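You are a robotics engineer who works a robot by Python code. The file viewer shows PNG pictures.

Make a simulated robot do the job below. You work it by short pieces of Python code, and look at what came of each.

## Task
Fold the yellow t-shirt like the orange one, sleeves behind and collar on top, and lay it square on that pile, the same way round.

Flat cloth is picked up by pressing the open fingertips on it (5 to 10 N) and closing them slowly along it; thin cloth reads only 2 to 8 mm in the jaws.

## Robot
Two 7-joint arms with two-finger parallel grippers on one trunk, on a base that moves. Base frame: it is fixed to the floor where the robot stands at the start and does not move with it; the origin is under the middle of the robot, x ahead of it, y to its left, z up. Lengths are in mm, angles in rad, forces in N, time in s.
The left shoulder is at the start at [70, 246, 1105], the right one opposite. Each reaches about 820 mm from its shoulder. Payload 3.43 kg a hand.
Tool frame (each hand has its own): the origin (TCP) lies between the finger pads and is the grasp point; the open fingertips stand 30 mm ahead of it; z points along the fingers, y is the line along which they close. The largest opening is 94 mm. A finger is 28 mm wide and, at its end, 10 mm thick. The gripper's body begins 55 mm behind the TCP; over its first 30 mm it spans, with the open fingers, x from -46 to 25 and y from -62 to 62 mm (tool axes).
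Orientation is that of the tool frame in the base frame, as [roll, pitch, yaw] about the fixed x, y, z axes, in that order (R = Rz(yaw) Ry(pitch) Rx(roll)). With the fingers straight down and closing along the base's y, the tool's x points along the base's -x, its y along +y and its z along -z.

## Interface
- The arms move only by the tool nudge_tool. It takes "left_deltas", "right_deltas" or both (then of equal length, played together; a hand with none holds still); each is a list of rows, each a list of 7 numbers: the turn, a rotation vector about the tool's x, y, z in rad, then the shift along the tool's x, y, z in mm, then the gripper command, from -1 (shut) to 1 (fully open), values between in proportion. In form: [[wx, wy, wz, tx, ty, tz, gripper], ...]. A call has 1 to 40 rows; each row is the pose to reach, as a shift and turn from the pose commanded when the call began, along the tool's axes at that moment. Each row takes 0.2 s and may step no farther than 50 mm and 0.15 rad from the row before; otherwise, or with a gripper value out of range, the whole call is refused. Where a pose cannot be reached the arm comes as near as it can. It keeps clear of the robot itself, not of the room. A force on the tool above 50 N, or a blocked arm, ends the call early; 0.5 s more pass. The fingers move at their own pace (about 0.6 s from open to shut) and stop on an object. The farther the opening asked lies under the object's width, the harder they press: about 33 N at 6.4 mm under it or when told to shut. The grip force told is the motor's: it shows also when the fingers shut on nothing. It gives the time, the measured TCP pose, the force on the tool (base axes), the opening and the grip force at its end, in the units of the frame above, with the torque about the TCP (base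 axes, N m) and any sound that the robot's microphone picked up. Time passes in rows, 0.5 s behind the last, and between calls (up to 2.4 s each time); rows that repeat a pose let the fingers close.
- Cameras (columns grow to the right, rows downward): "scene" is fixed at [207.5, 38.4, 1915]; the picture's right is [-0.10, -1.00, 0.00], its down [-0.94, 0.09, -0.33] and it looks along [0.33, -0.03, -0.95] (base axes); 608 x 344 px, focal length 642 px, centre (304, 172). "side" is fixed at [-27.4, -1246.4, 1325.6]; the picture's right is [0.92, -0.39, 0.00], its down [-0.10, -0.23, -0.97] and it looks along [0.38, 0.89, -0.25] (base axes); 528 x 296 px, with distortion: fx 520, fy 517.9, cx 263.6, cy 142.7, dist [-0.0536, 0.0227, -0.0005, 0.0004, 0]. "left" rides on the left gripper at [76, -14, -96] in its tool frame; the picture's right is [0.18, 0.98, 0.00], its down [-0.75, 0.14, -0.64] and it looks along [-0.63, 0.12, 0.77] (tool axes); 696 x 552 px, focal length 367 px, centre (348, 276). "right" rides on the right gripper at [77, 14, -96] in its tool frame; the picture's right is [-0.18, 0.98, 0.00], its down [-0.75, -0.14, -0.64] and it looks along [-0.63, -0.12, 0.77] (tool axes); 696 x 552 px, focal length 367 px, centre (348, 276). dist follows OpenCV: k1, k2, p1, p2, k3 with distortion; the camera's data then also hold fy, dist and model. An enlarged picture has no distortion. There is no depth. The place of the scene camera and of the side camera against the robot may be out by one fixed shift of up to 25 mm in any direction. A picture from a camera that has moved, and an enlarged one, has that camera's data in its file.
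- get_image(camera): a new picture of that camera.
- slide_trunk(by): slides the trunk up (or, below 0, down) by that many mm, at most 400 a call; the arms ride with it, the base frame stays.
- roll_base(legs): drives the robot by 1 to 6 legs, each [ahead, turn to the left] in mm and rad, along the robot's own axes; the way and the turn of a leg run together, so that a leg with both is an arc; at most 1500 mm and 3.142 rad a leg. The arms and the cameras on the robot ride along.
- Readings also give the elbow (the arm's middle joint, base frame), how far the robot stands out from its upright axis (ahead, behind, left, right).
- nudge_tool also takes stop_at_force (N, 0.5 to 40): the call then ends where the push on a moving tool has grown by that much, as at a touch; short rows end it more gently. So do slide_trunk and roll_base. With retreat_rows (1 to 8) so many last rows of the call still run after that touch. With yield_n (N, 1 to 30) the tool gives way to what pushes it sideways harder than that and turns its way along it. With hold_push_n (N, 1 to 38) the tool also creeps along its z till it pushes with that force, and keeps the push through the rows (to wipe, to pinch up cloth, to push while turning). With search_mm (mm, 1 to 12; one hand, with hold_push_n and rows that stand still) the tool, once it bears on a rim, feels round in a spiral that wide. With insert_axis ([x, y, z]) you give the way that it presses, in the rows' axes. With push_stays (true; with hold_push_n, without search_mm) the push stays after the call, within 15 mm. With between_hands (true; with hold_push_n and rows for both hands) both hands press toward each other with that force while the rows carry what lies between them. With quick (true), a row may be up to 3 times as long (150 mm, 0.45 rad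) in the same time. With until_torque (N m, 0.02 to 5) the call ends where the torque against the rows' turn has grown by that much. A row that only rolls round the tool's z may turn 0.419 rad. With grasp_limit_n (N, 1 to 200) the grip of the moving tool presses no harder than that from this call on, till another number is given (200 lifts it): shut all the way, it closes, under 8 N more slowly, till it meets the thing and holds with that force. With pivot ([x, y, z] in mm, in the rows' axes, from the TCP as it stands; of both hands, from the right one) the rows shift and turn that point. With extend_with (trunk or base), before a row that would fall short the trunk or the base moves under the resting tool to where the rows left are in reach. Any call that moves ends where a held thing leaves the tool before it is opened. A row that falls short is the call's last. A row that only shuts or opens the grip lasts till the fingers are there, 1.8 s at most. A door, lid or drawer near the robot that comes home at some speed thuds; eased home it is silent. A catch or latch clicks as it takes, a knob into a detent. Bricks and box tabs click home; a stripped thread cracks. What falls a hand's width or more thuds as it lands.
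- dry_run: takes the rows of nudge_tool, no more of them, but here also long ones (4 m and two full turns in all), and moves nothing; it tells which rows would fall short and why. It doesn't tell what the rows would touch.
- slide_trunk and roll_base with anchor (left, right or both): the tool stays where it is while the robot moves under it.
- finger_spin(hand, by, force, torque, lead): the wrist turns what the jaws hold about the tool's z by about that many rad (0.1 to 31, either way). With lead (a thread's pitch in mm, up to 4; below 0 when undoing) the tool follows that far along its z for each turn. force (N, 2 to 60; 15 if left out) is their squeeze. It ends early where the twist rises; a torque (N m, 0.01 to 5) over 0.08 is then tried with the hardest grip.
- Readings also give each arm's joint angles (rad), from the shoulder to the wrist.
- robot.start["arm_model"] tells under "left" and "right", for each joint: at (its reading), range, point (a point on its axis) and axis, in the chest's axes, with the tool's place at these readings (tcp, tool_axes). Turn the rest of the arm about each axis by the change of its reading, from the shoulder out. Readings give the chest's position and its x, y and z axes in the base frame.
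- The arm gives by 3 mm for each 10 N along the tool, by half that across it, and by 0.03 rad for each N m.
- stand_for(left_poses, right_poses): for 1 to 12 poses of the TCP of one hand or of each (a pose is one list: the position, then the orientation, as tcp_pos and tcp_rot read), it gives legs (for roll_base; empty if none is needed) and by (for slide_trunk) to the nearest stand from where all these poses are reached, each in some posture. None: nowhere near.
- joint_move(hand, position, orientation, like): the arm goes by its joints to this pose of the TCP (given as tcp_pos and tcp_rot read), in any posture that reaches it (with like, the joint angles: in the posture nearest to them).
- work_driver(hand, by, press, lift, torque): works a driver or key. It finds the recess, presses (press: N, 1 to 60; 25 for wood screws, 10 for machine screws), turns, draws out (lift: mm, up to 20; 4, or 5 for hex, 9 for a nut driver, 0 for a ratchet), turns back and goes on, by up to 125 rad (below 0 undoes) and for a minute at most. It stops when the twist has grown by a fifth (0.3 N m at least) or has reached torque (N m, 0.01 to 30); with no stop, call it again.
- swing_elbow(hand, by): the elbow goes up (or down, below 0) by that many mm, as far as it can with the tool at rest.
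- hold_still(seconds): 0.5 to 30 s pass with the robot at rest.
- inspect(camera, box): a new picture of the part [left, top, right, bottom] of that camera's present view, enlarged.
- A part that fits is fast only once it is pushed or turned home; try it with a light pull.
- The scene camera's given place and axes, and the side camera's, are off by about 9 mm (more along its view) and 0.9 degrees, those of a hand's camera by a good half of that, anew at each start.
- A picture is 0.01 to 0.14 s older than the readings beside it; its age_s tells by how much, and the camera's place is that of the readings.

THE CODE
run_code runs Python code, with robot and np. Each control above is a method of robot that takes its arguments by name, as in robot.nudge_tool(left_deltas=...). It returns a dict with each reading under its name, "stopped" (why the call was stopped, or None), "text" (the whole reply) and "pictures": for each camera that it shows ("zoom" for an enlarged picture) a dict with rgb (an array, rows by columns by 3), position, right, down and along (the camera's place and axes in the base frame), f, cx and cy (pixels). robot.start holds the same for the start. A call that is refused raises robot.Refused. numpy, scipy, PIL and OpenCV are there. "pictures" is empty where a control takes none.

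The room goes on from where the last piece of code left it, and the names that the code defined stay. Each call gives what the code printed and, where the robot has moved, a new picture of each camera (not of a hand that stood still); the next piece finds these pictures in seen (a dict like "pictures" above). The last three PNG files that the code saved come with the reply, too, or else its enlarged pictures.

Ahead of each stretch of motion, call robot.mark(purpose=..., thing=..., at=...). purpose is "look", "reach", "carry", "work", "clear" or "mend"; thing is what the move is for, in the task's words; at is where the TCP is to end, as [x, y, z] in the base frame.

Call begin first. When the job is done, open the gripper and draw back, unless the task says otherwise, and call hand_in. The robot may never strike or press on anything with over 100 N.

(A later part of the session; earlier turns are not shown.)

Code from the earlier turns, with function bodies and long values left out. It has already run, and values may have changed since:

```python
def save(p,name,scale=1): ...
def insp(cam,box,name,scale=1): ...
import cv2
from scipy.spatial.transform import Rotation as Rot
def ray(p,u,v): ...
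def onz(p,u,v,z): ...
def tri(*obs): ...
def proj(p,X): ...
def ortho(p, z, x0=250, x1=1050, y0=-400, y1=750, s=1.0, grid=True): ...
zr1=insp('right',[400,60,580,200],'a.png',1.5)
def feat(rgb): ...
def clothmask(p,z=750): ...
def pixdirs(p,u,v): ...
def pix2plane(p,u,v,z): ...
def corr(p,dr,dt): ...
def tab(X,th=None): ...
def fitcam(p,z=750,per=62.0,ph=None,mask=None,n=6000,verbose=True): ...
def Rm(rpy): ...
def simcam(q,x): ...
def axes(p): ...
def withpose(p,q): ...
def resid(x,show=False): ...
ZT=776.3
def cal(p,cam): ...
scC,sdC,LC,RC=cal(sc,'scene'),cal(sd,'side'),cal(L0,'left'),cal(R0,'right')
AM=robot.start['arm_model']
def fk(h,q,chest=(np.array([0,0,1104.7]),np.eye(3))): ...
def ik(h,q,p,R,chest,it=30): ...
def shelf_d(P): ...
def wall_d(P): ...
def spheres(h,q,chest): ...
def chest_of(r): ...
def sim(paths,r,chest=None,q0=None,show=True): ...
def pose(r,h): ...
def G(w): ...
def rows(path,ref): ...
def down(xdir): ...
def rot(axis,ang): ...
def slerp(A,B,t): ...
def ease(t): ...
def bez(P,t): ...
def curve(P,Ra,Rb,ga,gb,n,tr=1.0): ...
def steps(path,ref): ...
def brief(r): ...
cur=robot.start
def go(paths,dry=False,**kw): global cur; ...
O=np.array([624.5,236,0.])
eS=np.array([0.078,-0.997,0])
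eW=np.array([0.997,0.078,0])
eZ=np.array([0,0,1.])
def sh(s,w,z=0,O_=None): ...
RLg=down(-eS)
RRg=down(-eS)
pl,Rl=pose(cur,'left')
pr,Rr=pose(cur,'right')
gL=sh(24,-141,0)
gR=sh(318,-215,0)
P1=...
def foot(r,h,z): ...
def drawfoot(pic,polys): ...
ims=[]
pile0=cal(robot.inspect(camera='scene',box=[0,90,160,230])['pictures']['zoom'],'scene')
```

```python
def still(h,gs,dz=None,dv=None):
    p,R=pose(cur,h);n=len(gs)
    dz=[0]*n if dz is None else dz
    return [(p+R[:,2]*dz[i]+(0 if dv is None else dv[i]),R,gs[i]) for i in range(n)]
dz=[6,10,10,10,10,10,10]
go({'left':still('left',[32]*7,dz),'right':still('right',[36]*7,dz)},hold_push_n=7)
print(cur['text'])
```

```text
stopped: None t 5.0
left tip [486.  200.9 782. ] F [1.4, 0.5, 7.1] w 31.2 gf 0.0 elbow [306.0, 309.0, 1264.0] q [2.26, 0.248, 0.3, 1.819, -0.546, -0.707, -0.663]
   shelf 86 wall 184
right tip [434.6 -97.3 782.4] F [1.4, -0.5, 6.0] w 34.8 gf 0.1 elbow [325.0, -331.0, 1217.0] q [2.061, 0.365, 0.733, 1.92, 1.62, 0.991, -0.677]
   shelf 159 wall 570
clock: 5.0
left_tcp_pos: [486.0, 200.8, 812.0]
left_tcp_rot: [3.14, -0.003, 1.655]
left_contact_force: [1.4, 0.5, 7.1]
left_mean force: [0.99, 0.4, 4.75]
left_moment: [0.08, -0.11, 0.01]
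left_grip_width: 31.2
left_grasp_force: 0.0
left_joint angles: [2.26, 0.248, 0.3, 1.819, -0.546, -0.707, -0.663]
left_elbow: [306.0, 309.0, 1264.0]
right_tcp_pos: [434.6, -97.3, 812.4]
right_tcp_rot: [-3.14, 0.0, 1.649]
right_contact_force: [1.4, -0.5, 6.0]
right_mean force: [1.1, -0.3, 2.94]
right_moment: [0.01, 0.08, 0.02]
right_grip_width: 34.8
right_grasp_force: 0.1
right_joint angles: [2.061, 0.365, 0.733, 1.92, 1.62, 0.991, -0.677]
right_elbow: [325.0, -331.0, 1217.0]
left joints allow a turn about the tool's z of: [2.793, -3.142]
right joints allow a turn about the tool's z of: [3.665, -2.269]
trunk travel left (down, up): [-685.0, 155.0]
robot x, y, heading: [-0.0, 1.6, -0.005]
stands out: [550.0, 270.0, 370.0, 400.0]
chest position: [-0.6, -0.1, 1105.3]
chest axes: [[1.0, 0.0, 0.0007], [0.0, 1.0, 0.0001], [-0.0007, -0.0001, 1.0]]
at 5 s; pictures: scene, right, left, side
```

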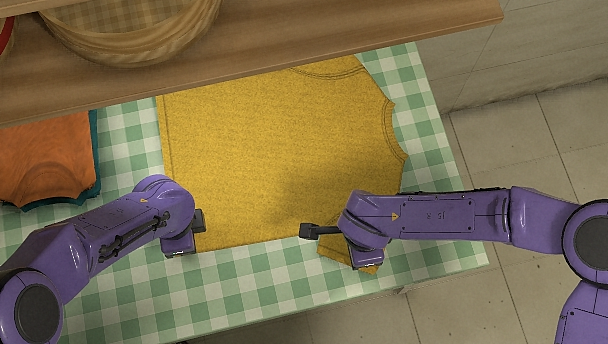

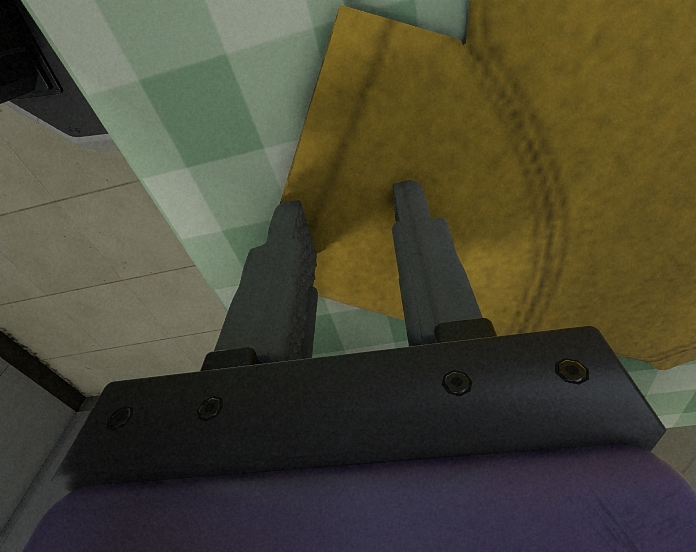

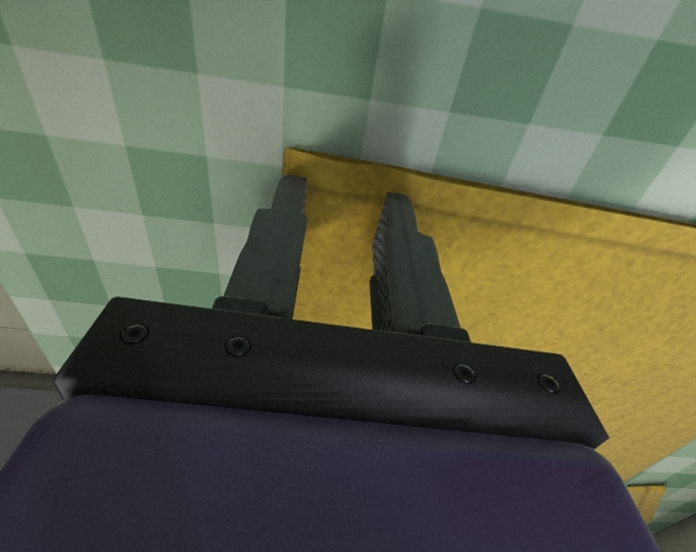

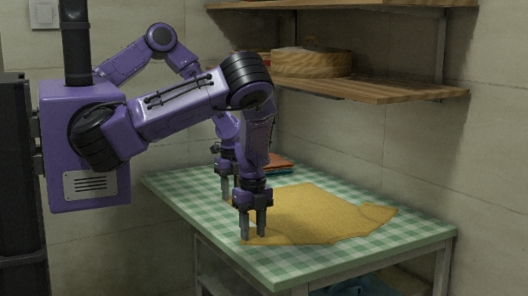

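```python
gl=[31,27.5,24,20.5,17,13.5,10,6.5,3.2,0,0];gr=[35,31,27,23,19,15,11,7,3.5,0,0]
go({'left':still('left',gl),'right':still('right',gr)},hold_push_n=7)
insp('left',[220,100,460,300],'a.png');insp('right',[230,100,470,300],'b.png');insp('side',[200,170,320,260],'c.png',2);
```

```text
stopped: None t 17.2
left tip [485.2 201.1 782.3] F [0.5, 0.6, 7.0] w 3.6 gf 8.3 elbow [306.0, 309.0, 1264.0] q [2.262, 0.25, 0.3, 1.82, -0.546, -0.707, -0.67]
   shelf 86 wall 184
right tip [434.2 -97.2 782.3] F [-0.5, -0.2, 7.0] w 2.4 gf 24.4 elbow [325.0, -332.0, 1216.0] q [2.061, 0.368, 0.733, 1.925, 1.607, 0.988, -0.668]
   shelf 161 wall 570
at 17 s; pictures: scene, right, left, side, a.png, b.png, c.png
```

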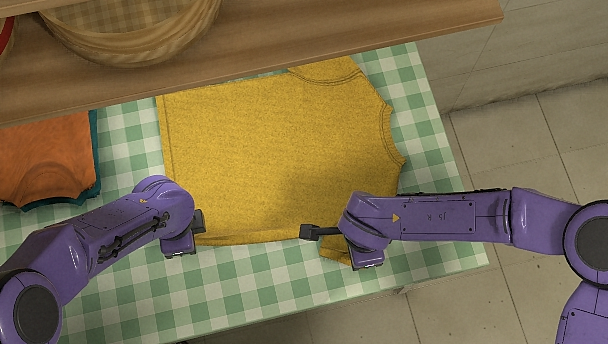

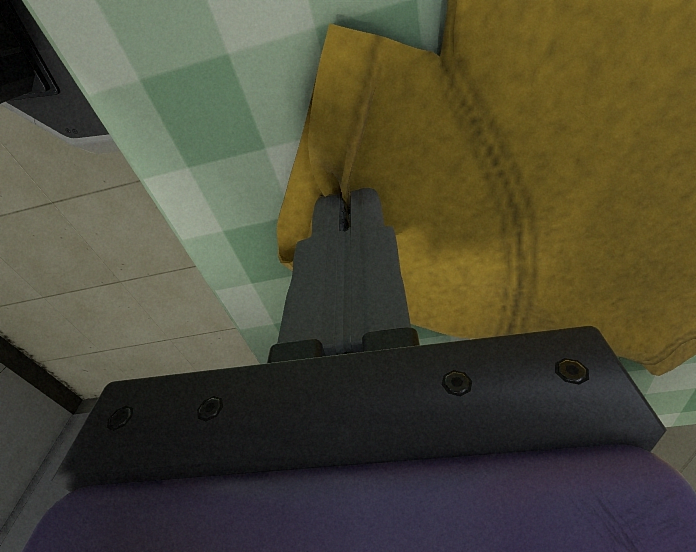

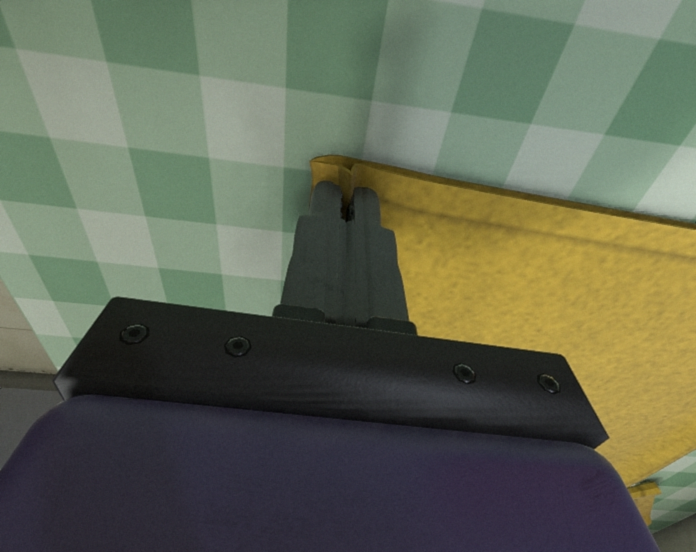

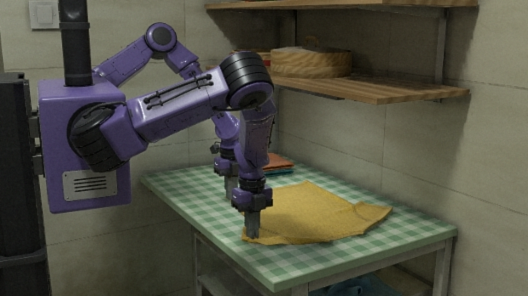

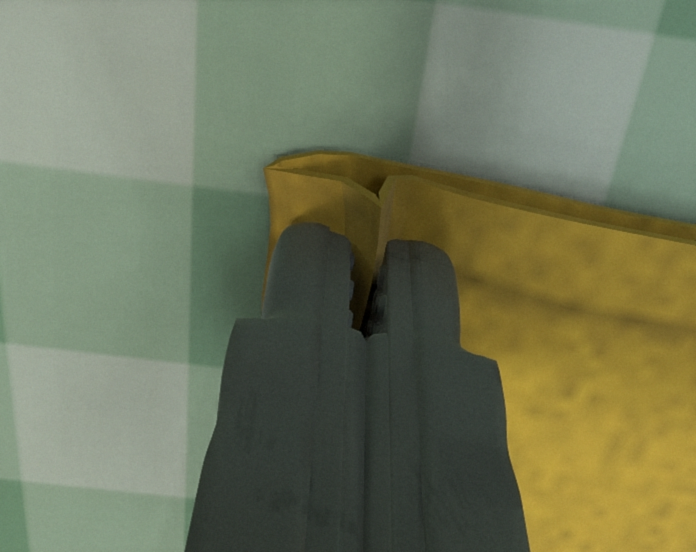

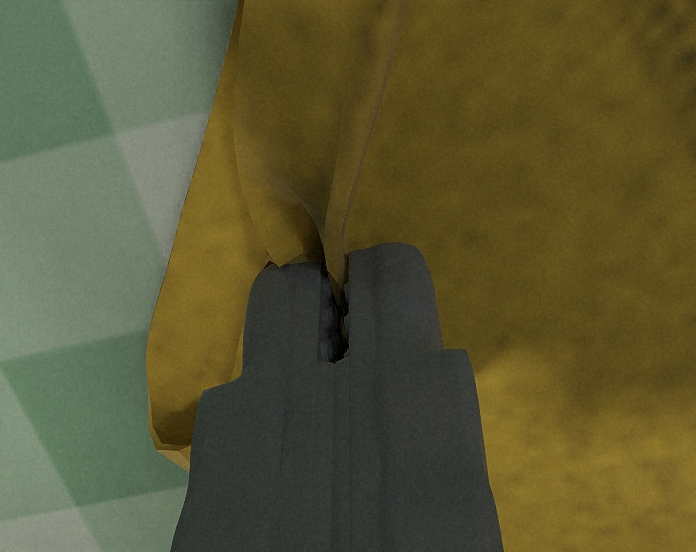

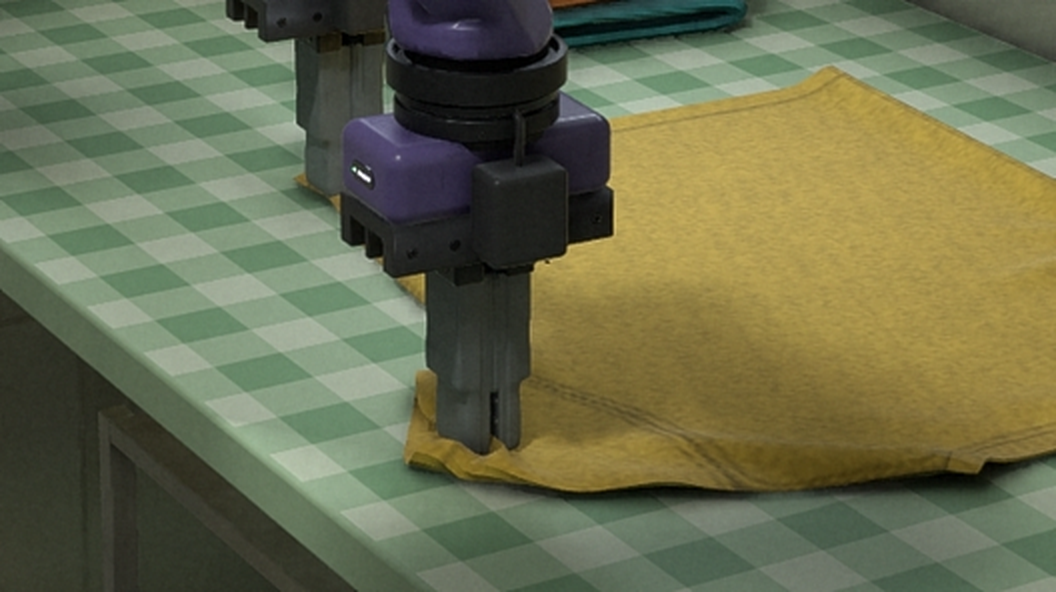

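```python
def shiftpath(h,offs,g=0):
    p,R=pose(cur,h);return [(p+o,R,g) for o in offs]
offs=[bez([np.zeros(3),eZ*22-eW*3,eZ*24-eW*60],i/7) for i in range(1,8)]
robot.mark(purpose='work',thing='yellow t-shirt (draw it within reach, fold the near side)',at=list(map(float,pose(cur,'right')[0]-eW*135+eZ*24)))
go({h:shiftpath(h,offs) for h in ('left','right')})
insp('side',[190,160,400,270],'c.png',2);
```

```text
stopped: None t 19.2
left tip [426.  197.  803.7] F [0.7, -0.5, 0.3] w 3.0 gf 8.0 elbow [275.0, 304.0, 1304.0] q [2.442, 0.229, 0.26, 2.082, -0.586, -0.604, -0.609]
   shelf 124 wall 184
right tip [ 375.4 -102.4  803.8] F [0.8, 0.7, -0.3] w 2.4 gf 24.1 elbow [306.0, -350.0, 1241.0] q [2.176, 0.433, 0.731, 2.168, 1.548, 0.979, -0.504]
   shelf 204 wall 568
at 19 s; pictures: scene, right, left, side, c.png
```

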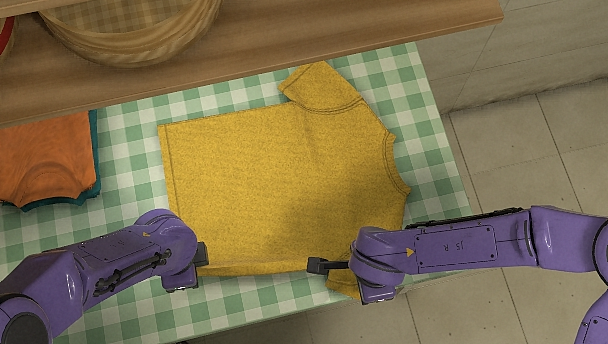

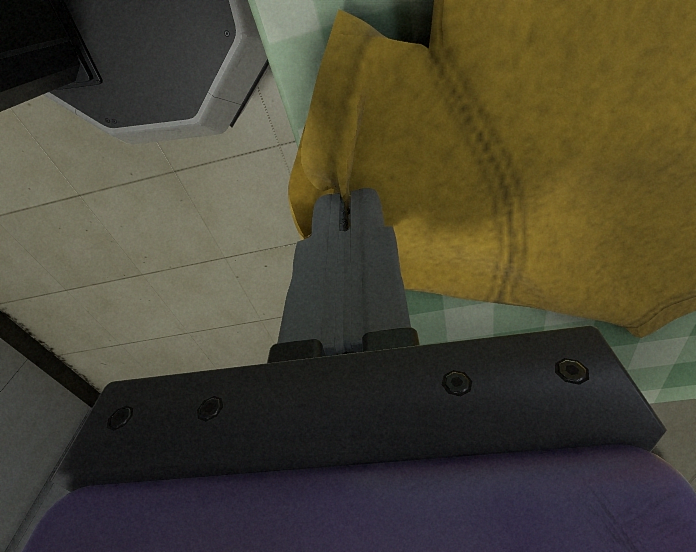

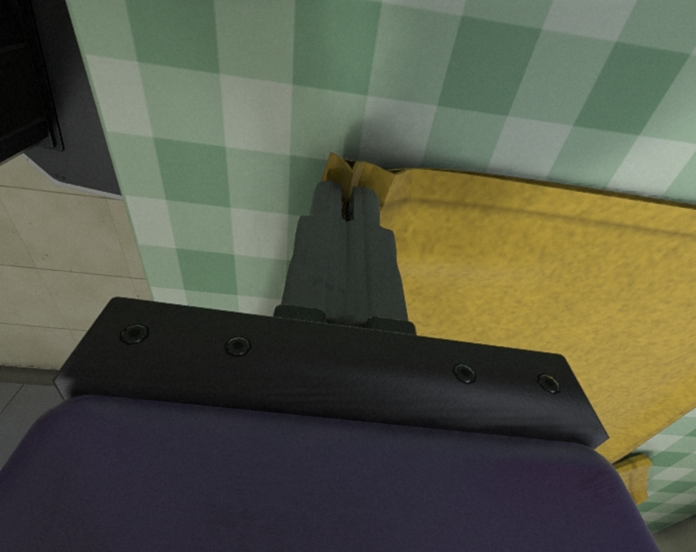

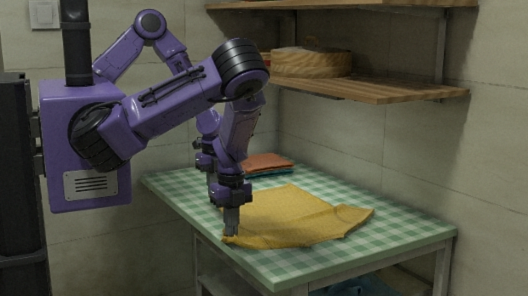

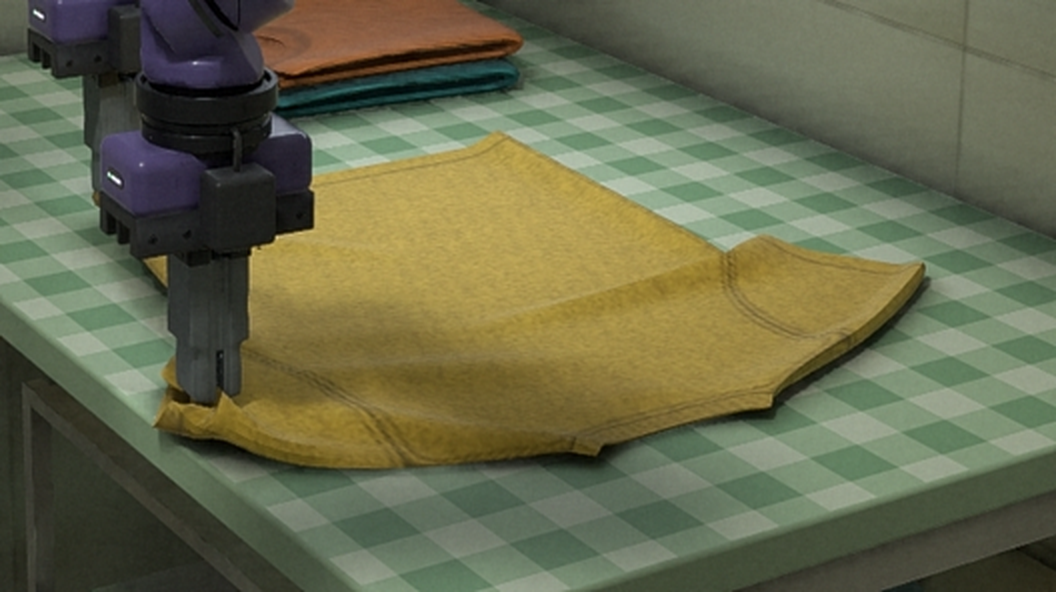

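```python
def topview(name='a.png',z=785,box=[100,30,500,320],lim=(250,950,-350,400),s=1.6):
    p=cal(robot.inspect(camera='scene',box=box)['pictures']['zoom'],'scene')
    save(ortho(p,z,*lim,s=s),name);return p
topview();
pr_=cal(seen['right'],'right')
for z in (250,300,350):
    print(z,[onz(pr_,u,v,z).round() for u,v in ((113,140),(228,130),(268,62),(245,0),(50,97))])
pl_=cal(seen['left'],'left')
print(tri((pr_,113,128),(pl_,58,181)))
insp('right',[0,0,320,240],'b.png');
```

```text
250 [array([ -83., -220.,  250.]), array([ 136., -225.,  250.]), array([ 235., -127.,  250.]), array([221., -44., 250.]), array([-154., -138.,  250.])]
300 [array([ -49., -205.,  300.]), array([ 154., -210.,  300.]), array([ 246., -119.,  300.]), array([233., -42., 300.]), array([-114., -129.,  300.])]
350 [array([ -15., -191.,  350.]), array([ 172., -196.,  350.]), array([ 257., -112.,  350.]), array([245., -41., 350.]), array([ -75., -121.,  350.])]
(array([ -76.1, -200.2,  246.2]), [1.3, 1.3])
at 19 s; pictures: a.png, b.png
```

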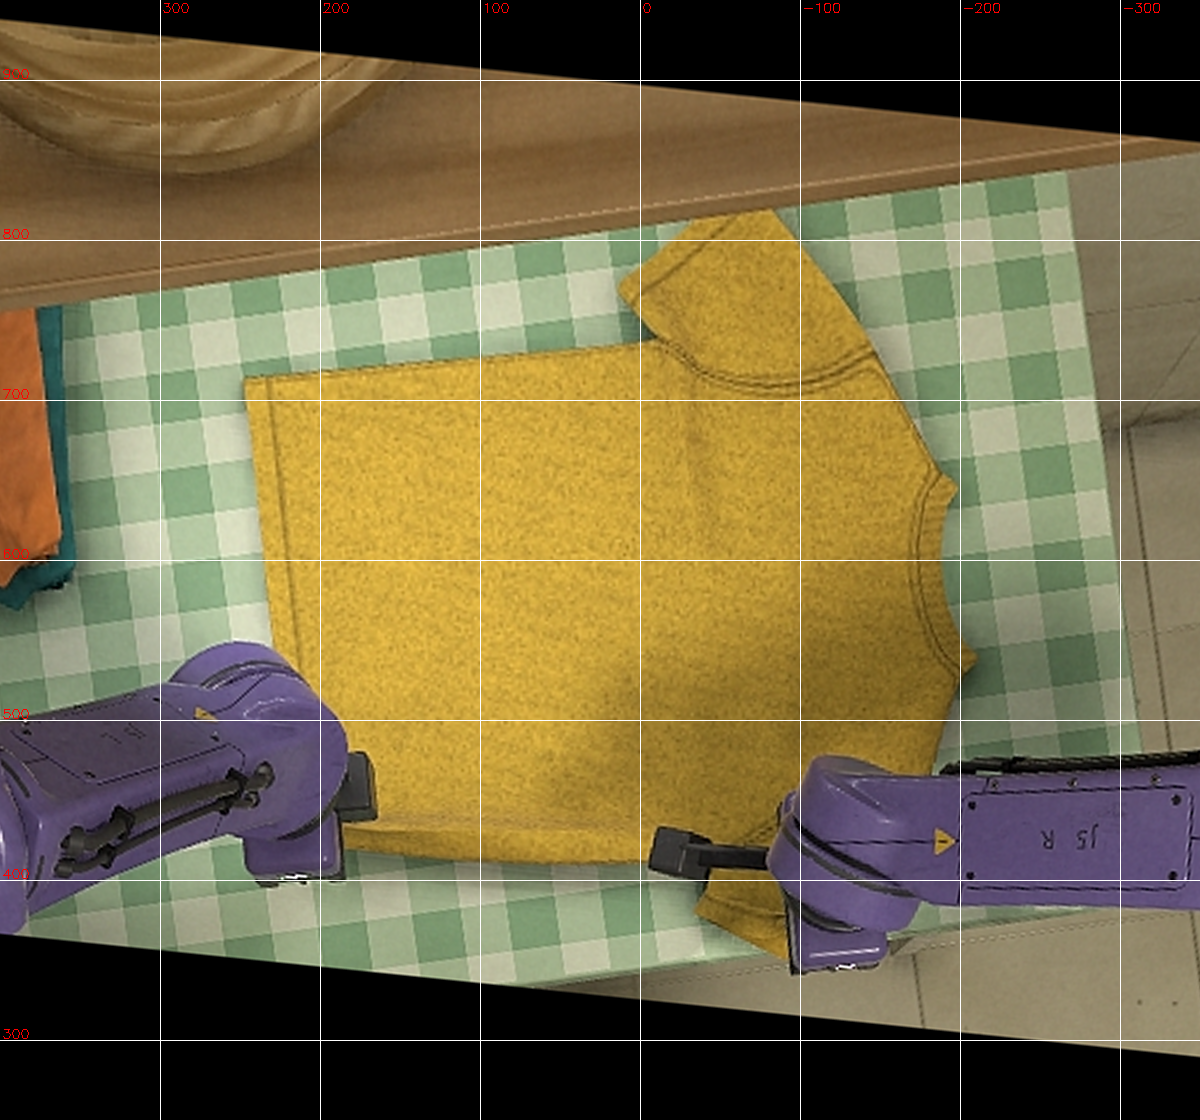

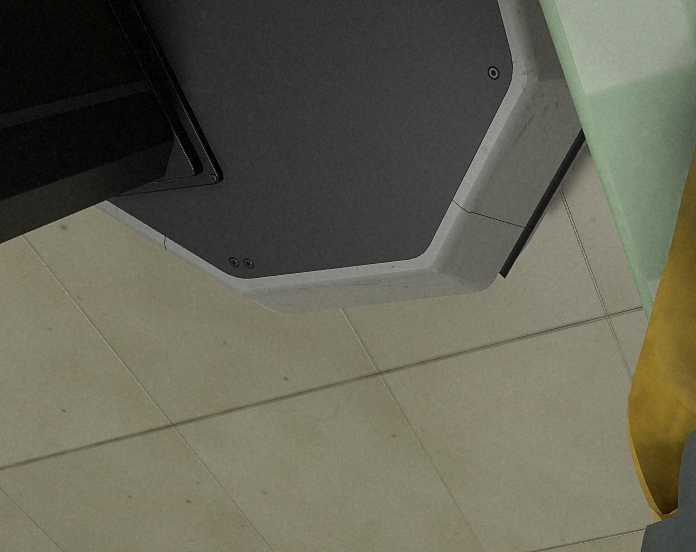

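```python
def tip(h,r=None):
    p,R=pose(cur if r is None else r,h);return p+30*R[:,2]
def tp(t,R,g): return (t-30*R[:,2],R,g)
eS=np.array([np.sin(.095),-np.cos(.095),0]);eW=np.array([np.cos(.095),np.sin(.095),0])
D=62
def arcpt(t0,travel,H,zend,u,sgn=1):
    # u 0..1 along a half ellipse from t0
    a=np.pi*u;return t0+sgn*eW*travel*(1-np.cos(a))/2+eZ*(H*np.sin(a)+(zend-t0[2])*u)
ARC={'left':(64,26),'right':(224,88)}
P2={};T0={};R00={}
for h in ('left','right'):
    t=tip(h);R=pose(cur,h)[1];T0[h]=t-eW*D;R00[h]=R
    path=[tp(t-eW*D*ease(i/6),R,0) for i in range(1,7)]
    for i in range(1,9):
        u=0.5*i/8
        path.append(tp(arcpt(T0[h],*ARC[h],ZT+26,u),rot(-eS,np.radians(40)*u**1.0)@R,0))
    P2[h]=path
    print(h,(path[-1][0]+30*path[-1][1][:,2]).round(),path[-1][1][:,2].round(2))
o=go(P2,dry=True)
```

```text
left [396. 194. 829.] [-0.34 -0.03 -0.94]
right [425. -98. 891.] [-0.34 -0.03 -0.94]
[(np.float64(12.6), 0.044), (np.float64(23.1), 0.044)]
left maxerr 0.1 shelf 80 (row 13) wall 152 q [ 2.35  0.36  0.36  1.91 -0.23 -1.13 -0.66] elbow [ 285.  338. 1279.]
right maxerr 0.2 shelf 63 (row 13) wall 565 q [ 2.16  0.37  0.84  1.7   1.94  1.56 -1.23] elbow [ 313. -330. 1242.]
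arm-arm 123 (row 13)
every row is in reach
at 19 s; pictures: scene, side
```

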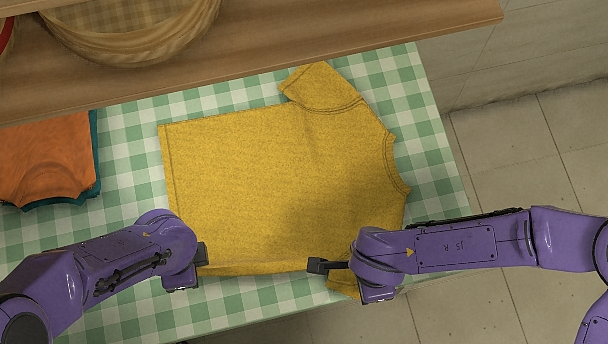

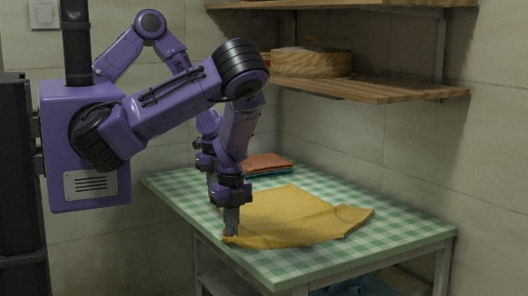

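```python
full={h:P2[h]+[tp(arcpt(T0[h],*ARC[h],ZT+26,u),rot(-eS,np.radians(40)*u)@R00[h],0) for u in np.linspace(0.5,1,9)[1:]] for h in P2}
o=sim(full,cur);print([round(l[2]) for l in o['right']])
go(P2)
topview();insp('side',[190,160,400,270],'c.png',2);
```

```text
left maxerr 0.1 shelf 51 (row 18) wall 152 q [ 1.98  0.28  0.43  1.39  0.14 -1.68 -0.66] elbow [ 340.  314. 1192.]
right maxerr 14.5 shelf -4 (row 16) wall 565 q [ 1.49 -0.2   0.53  0.27  1.81  2.43 -2.23] elbow [ 348. -175. 1056.]
arm-arm 122 (row 14)
[211, 221, 233, 245, 254, 261, 246, 227, 205, 180, 153, 123, 93, 63, 34, 10, -4, -2, 7, 26, 50, 66]
stopped: None t 22.8
left tip [394.9 193.7 829.1] F [-0.1, -0.3, 0.8] w 3.0 gf 7.8 elbow [284.0, 338.0, 1279.0] q [2.358, 0.356, 0.358, 1.918, -0.22, -1.131, -0.674]
   shelf 81 wall 153
right tip [424.3 -97.1 891.4] F [-1.8, -0.3, -0.1] w 2.4 gf 24.2 elbow [313.0, -331.0, 1240.0] q [2.152, 0.372, 0.85, 1.702, 1.927, 1.573, -1.218]
   shelf 64 wall 571
at 23 s; pictures: scene, right, left, side, a.png, c.png
```

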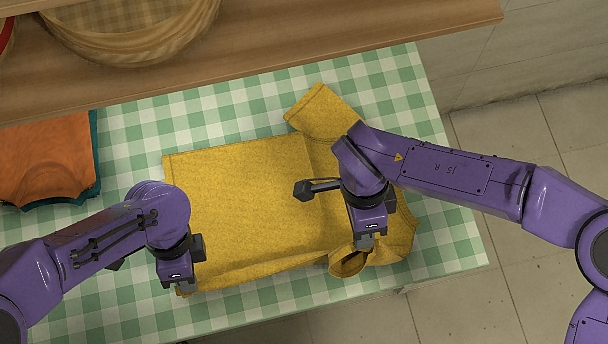

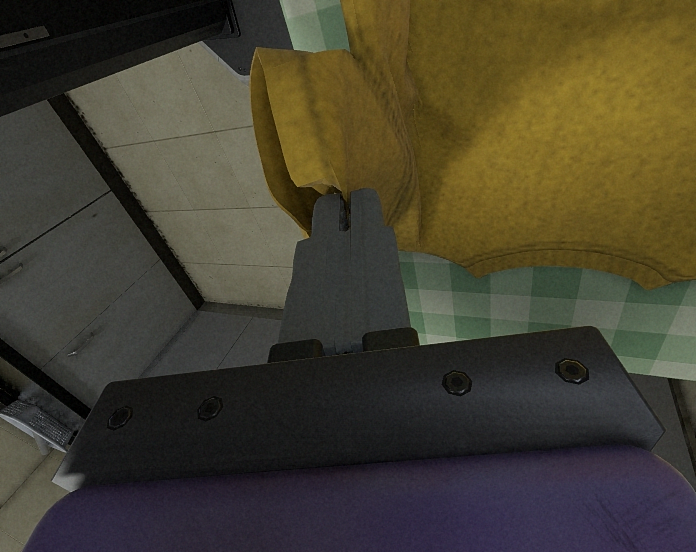

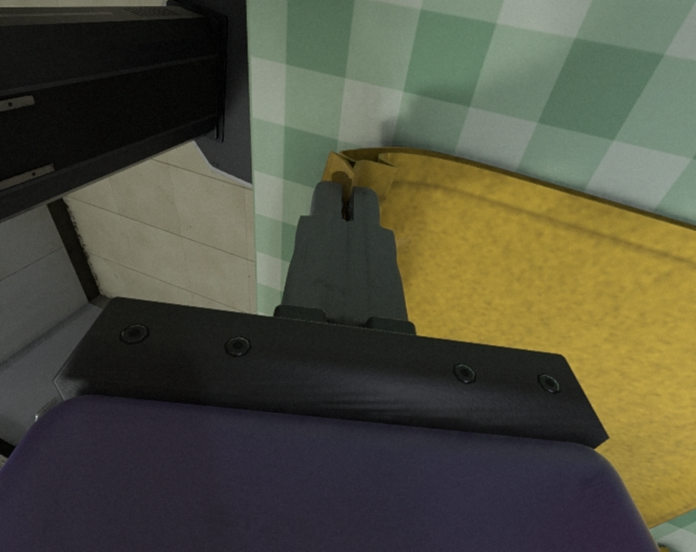

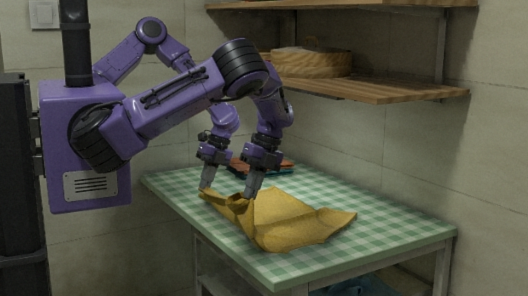

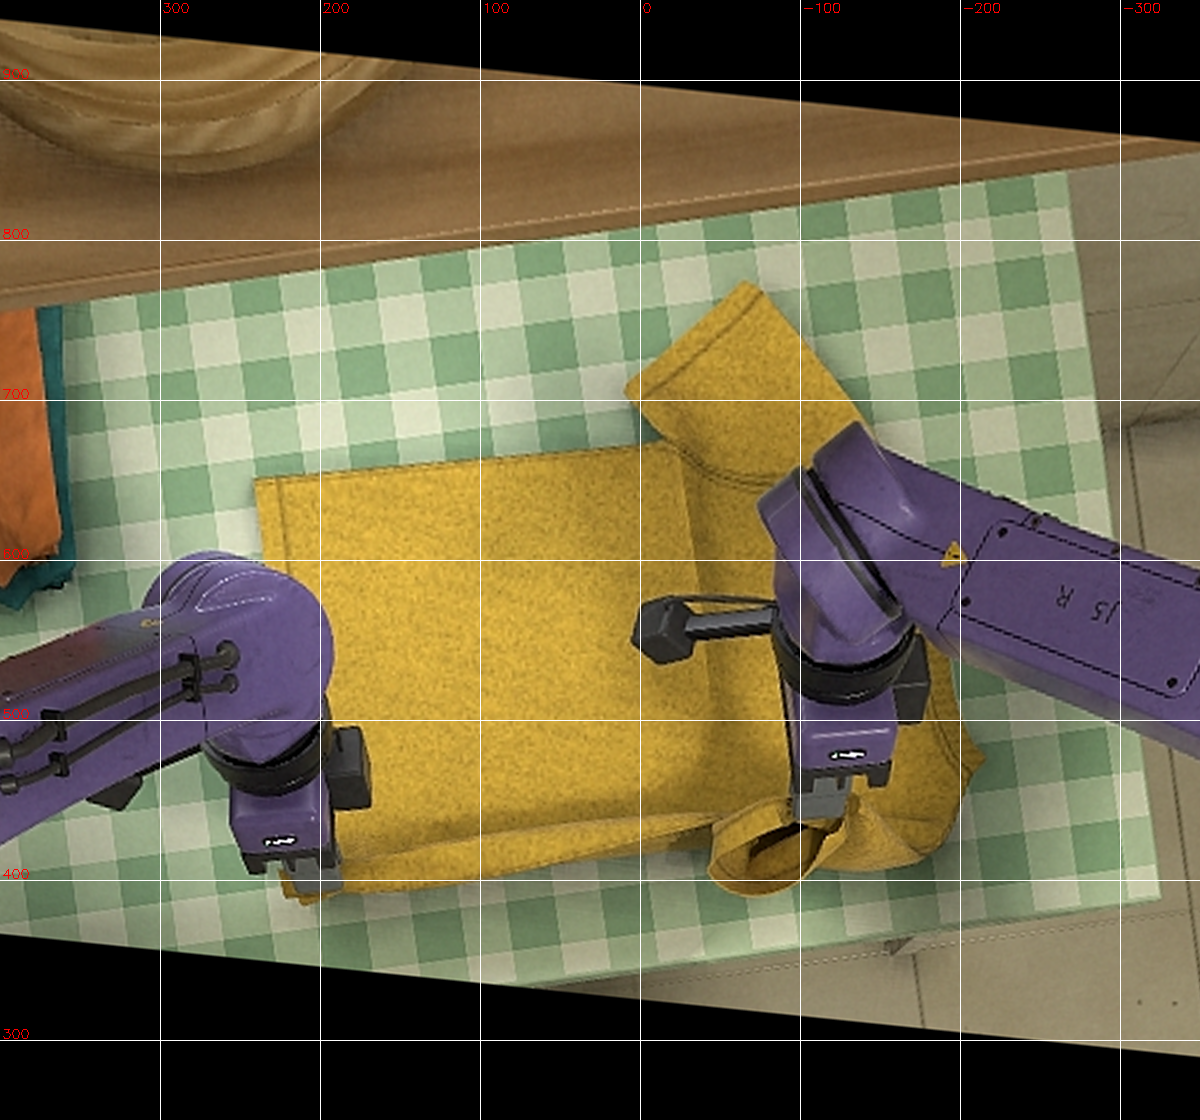

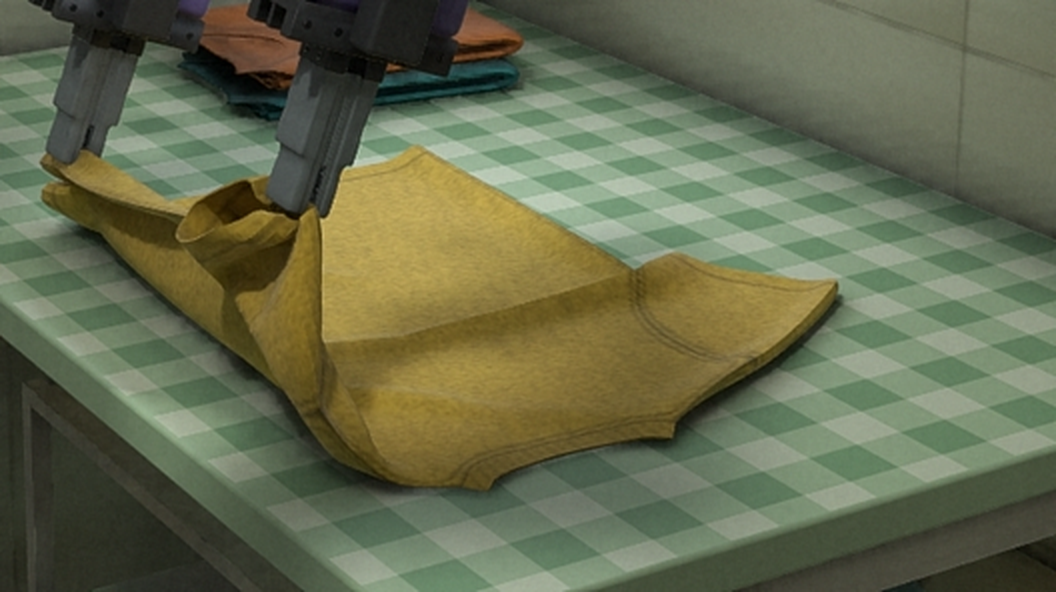

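```python
tl,tr_=tip('left'),tip('right')
eL=np.array([430,197,ZT+30]);eR=np.array([535,-87,ZT+30])
n=9
P3={'left':[tp(bez([tl,[tl[0]+26,196,tl[2]],eL],i/n),rot(-eS,np.radians(20+25*i/n))@R00['left'],0) for i in range(1,n+1)],
    'right':[tp(bez([tr_,[tr_[0]+70,-91,tr_[2]-28],eR],i/n),rot(-eS,np.radians(20+8*(i/n)**2))@R00['right'],0) for i in range(1,n+1)]}
o=go(P3,dry=True);print([round(l[2]) for l in o['right']])
if min(l[2] for l in o['right'])>20:
    go(P3)
    topview();insp('side',[190,160,400,270],'c.png',2);
```

```text
[(np.float64(7.0), 0.049), (np.float64(16.7), 0.029)]
left maxerr 0.0 shelf 50 (row 4) wall 156 q [ 1.92  0.25  0.43  1.28  0.26 -1.84 -0.62] elbow [ 345.  306. 1177.]
right maxerr 0.1 shelf 16 (row 4) wall 571 q [ 1.7  -0.01  0.73  0.76  1.91  1.94 -1.78] elbow [ 359. -222. 1120.]
arm-arm 122 (row 0)
every row is in reach
[50, 37, 26, 19, 16, 18, 23, 30, 41]
at 23 s; pictures: scene, side
```

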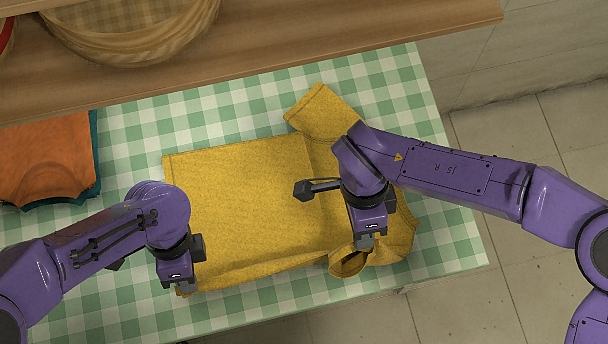

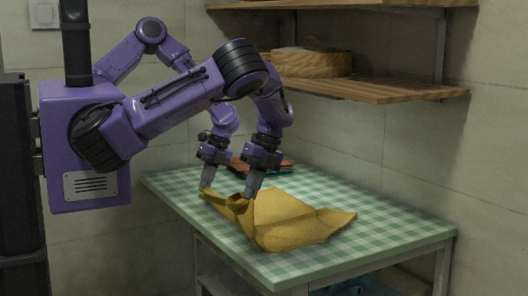

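```python
def drawarm(pic,r,sc_=1):
    im=cv2.resize(pic['rgb'],None,fx=sc_,fy=sc_,interpolation=cv2.INTER_CUBIC)
    for h in ('left','right'):
        for s in spheres(h,r[h+'_joint angles'],chest_of(r))[[4,9,14,15,18]]:
            uv=proj(pic,s[:3])[0]*sc_;d=(s[:3]-pic['position'])@pic['along']
            cv2.circle(im,(int(uv[0]),int(uv[1])),int(s[3]*pic['f']/d*sc_),(255,0,0) if h=='left' else (0,255,0),1)
    return im
save(drawarm(cal(robot.inspect(camera='side',box=[100,0,400,220])['pictures']['zoom'],'side'),cur,2),'a.png')
save(drawarm(cal(seen['scene'],'scene'),cur,2),'b.png')
P3['right']=[tp(bez([tr_,[tr_[0]+66,-91,tr_[2]-40],eR],i/n),rot(-eS,np.radians(20-6*np.sin(np.pi*i/n)+6*(i/n)**2))@R00['right'],0) for i in range(1,n+1)]
o=sim(P3,cur);print([round(l[2]) for l in o['right']])
```

```text
left maxerr 0.0 shelf 50 (row 4) wall 156 q [ 1.92  0.25  0.43  1.28  0.26 -1.84 -0.62] elbow [ 345.  306. 1177.]
right maxerr 0.2 shelf 28 (row 5) wall 571 q [ 1.73  0.02  0.75  0.84  1.92  1.86 -1.71] elbow [ 359. -231. 1129.]
arm-arm 123 (row 0)
[58, 52, 45, 38, 32, 28, 28, 31, 39]
at 23 s; pictures: a.png, b.png
```

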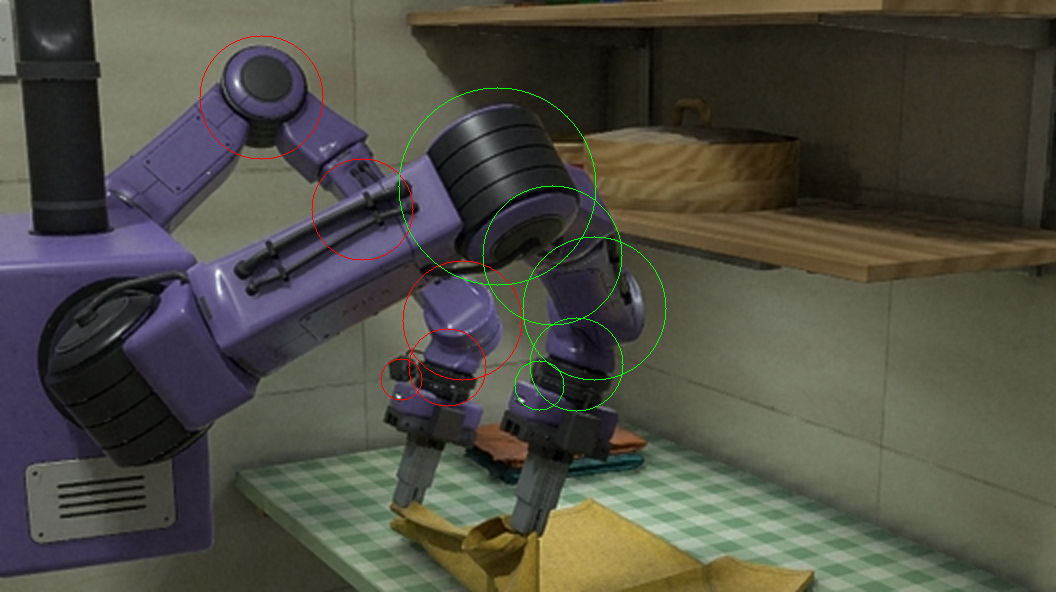

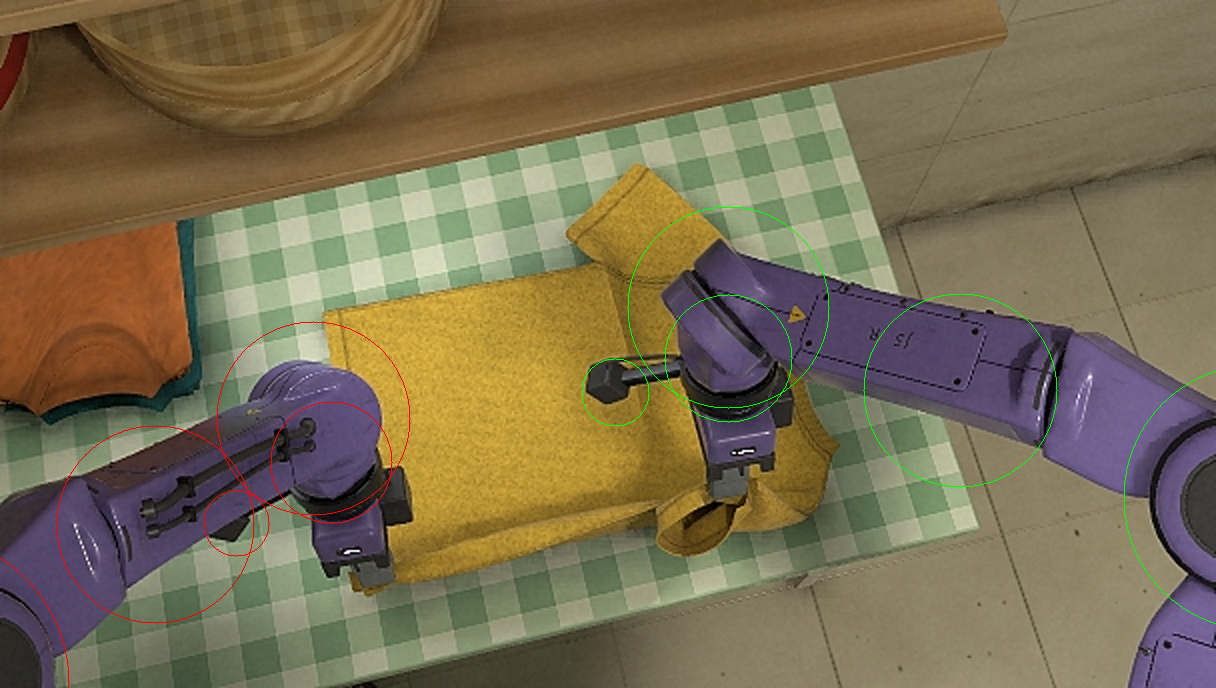

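```python
def spheres(h,q,chest):
    p,R,pts,axs=fk(h,q,chest);S=[]
    for t in np.linspace(0.3,1,5): S.append(np.r_[pts[1]+t*(pts[3]-pts[1]),66])
    for t in np.linspace(0.1,1,10): S.append(np.r_[pts[3]+t*(pts[5]-pts[3]),50 if t<0.85 else 55])
    for v,r in (((0,0,-135),42),((-10,35,-85),42),((-10,-35,-85),42),((80,14 if h=='right' else -14,-100),24),((0,0,-30),28)):
        S.append(np.r_[p+R@np.array(v,float),r])
    return np.array(S)
P3['right']=[tp(bez([tr_,[tr_[0]+70,-91,tr_[2]-30],eR],i/n),rot(-eS,np.radians(20+8*(i/n)**2))@R00['right'],0) for i in range(1,n+1)]
o=sim(P3,cur)
go(P3)
topview();insp('side',[190,160,400,270],'c.png',2);
```

```text
left maxerr 0.0 shelf 63 (row 4) wall 160 q [ 1.92  0.25  0.43  1.28  0.26 -1.84 -0.62] elbow [ 345.  306. 1177.]
right maxerr 0.1 shelf 29 (row 4) wall 572 q [ 1.7  -0.01  0.73  0.76  1.91  1.94 -1.78] elbow [ 359. -222. 1120.]
arm-arm 136 (row 0)
stopped: None t 25.4
left tip [430.2 196.8 806.6] F [0.4, -0.5, 0.6] w 3.0 gf 7.0 elbow [345.0, 305.0, 1178.0] q [1.929, 0.246, 0.421, 1.29, 0.255, -1.833, -0.623]
   shelf 70 wall 198
right tip [535.2 -87.2 806.2] F [-0.8, -0.2, 0.1] w 2.4 gf 24.2 elbow [360.0, -223.0, 1119.0] q [1.696, -0.009, 0.75, 0.759, 1.892, 1.944, -1.773]
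   shelf 55 wall 577
at 25 s; pictures: scene, right, left, side, a.png, c.png
```

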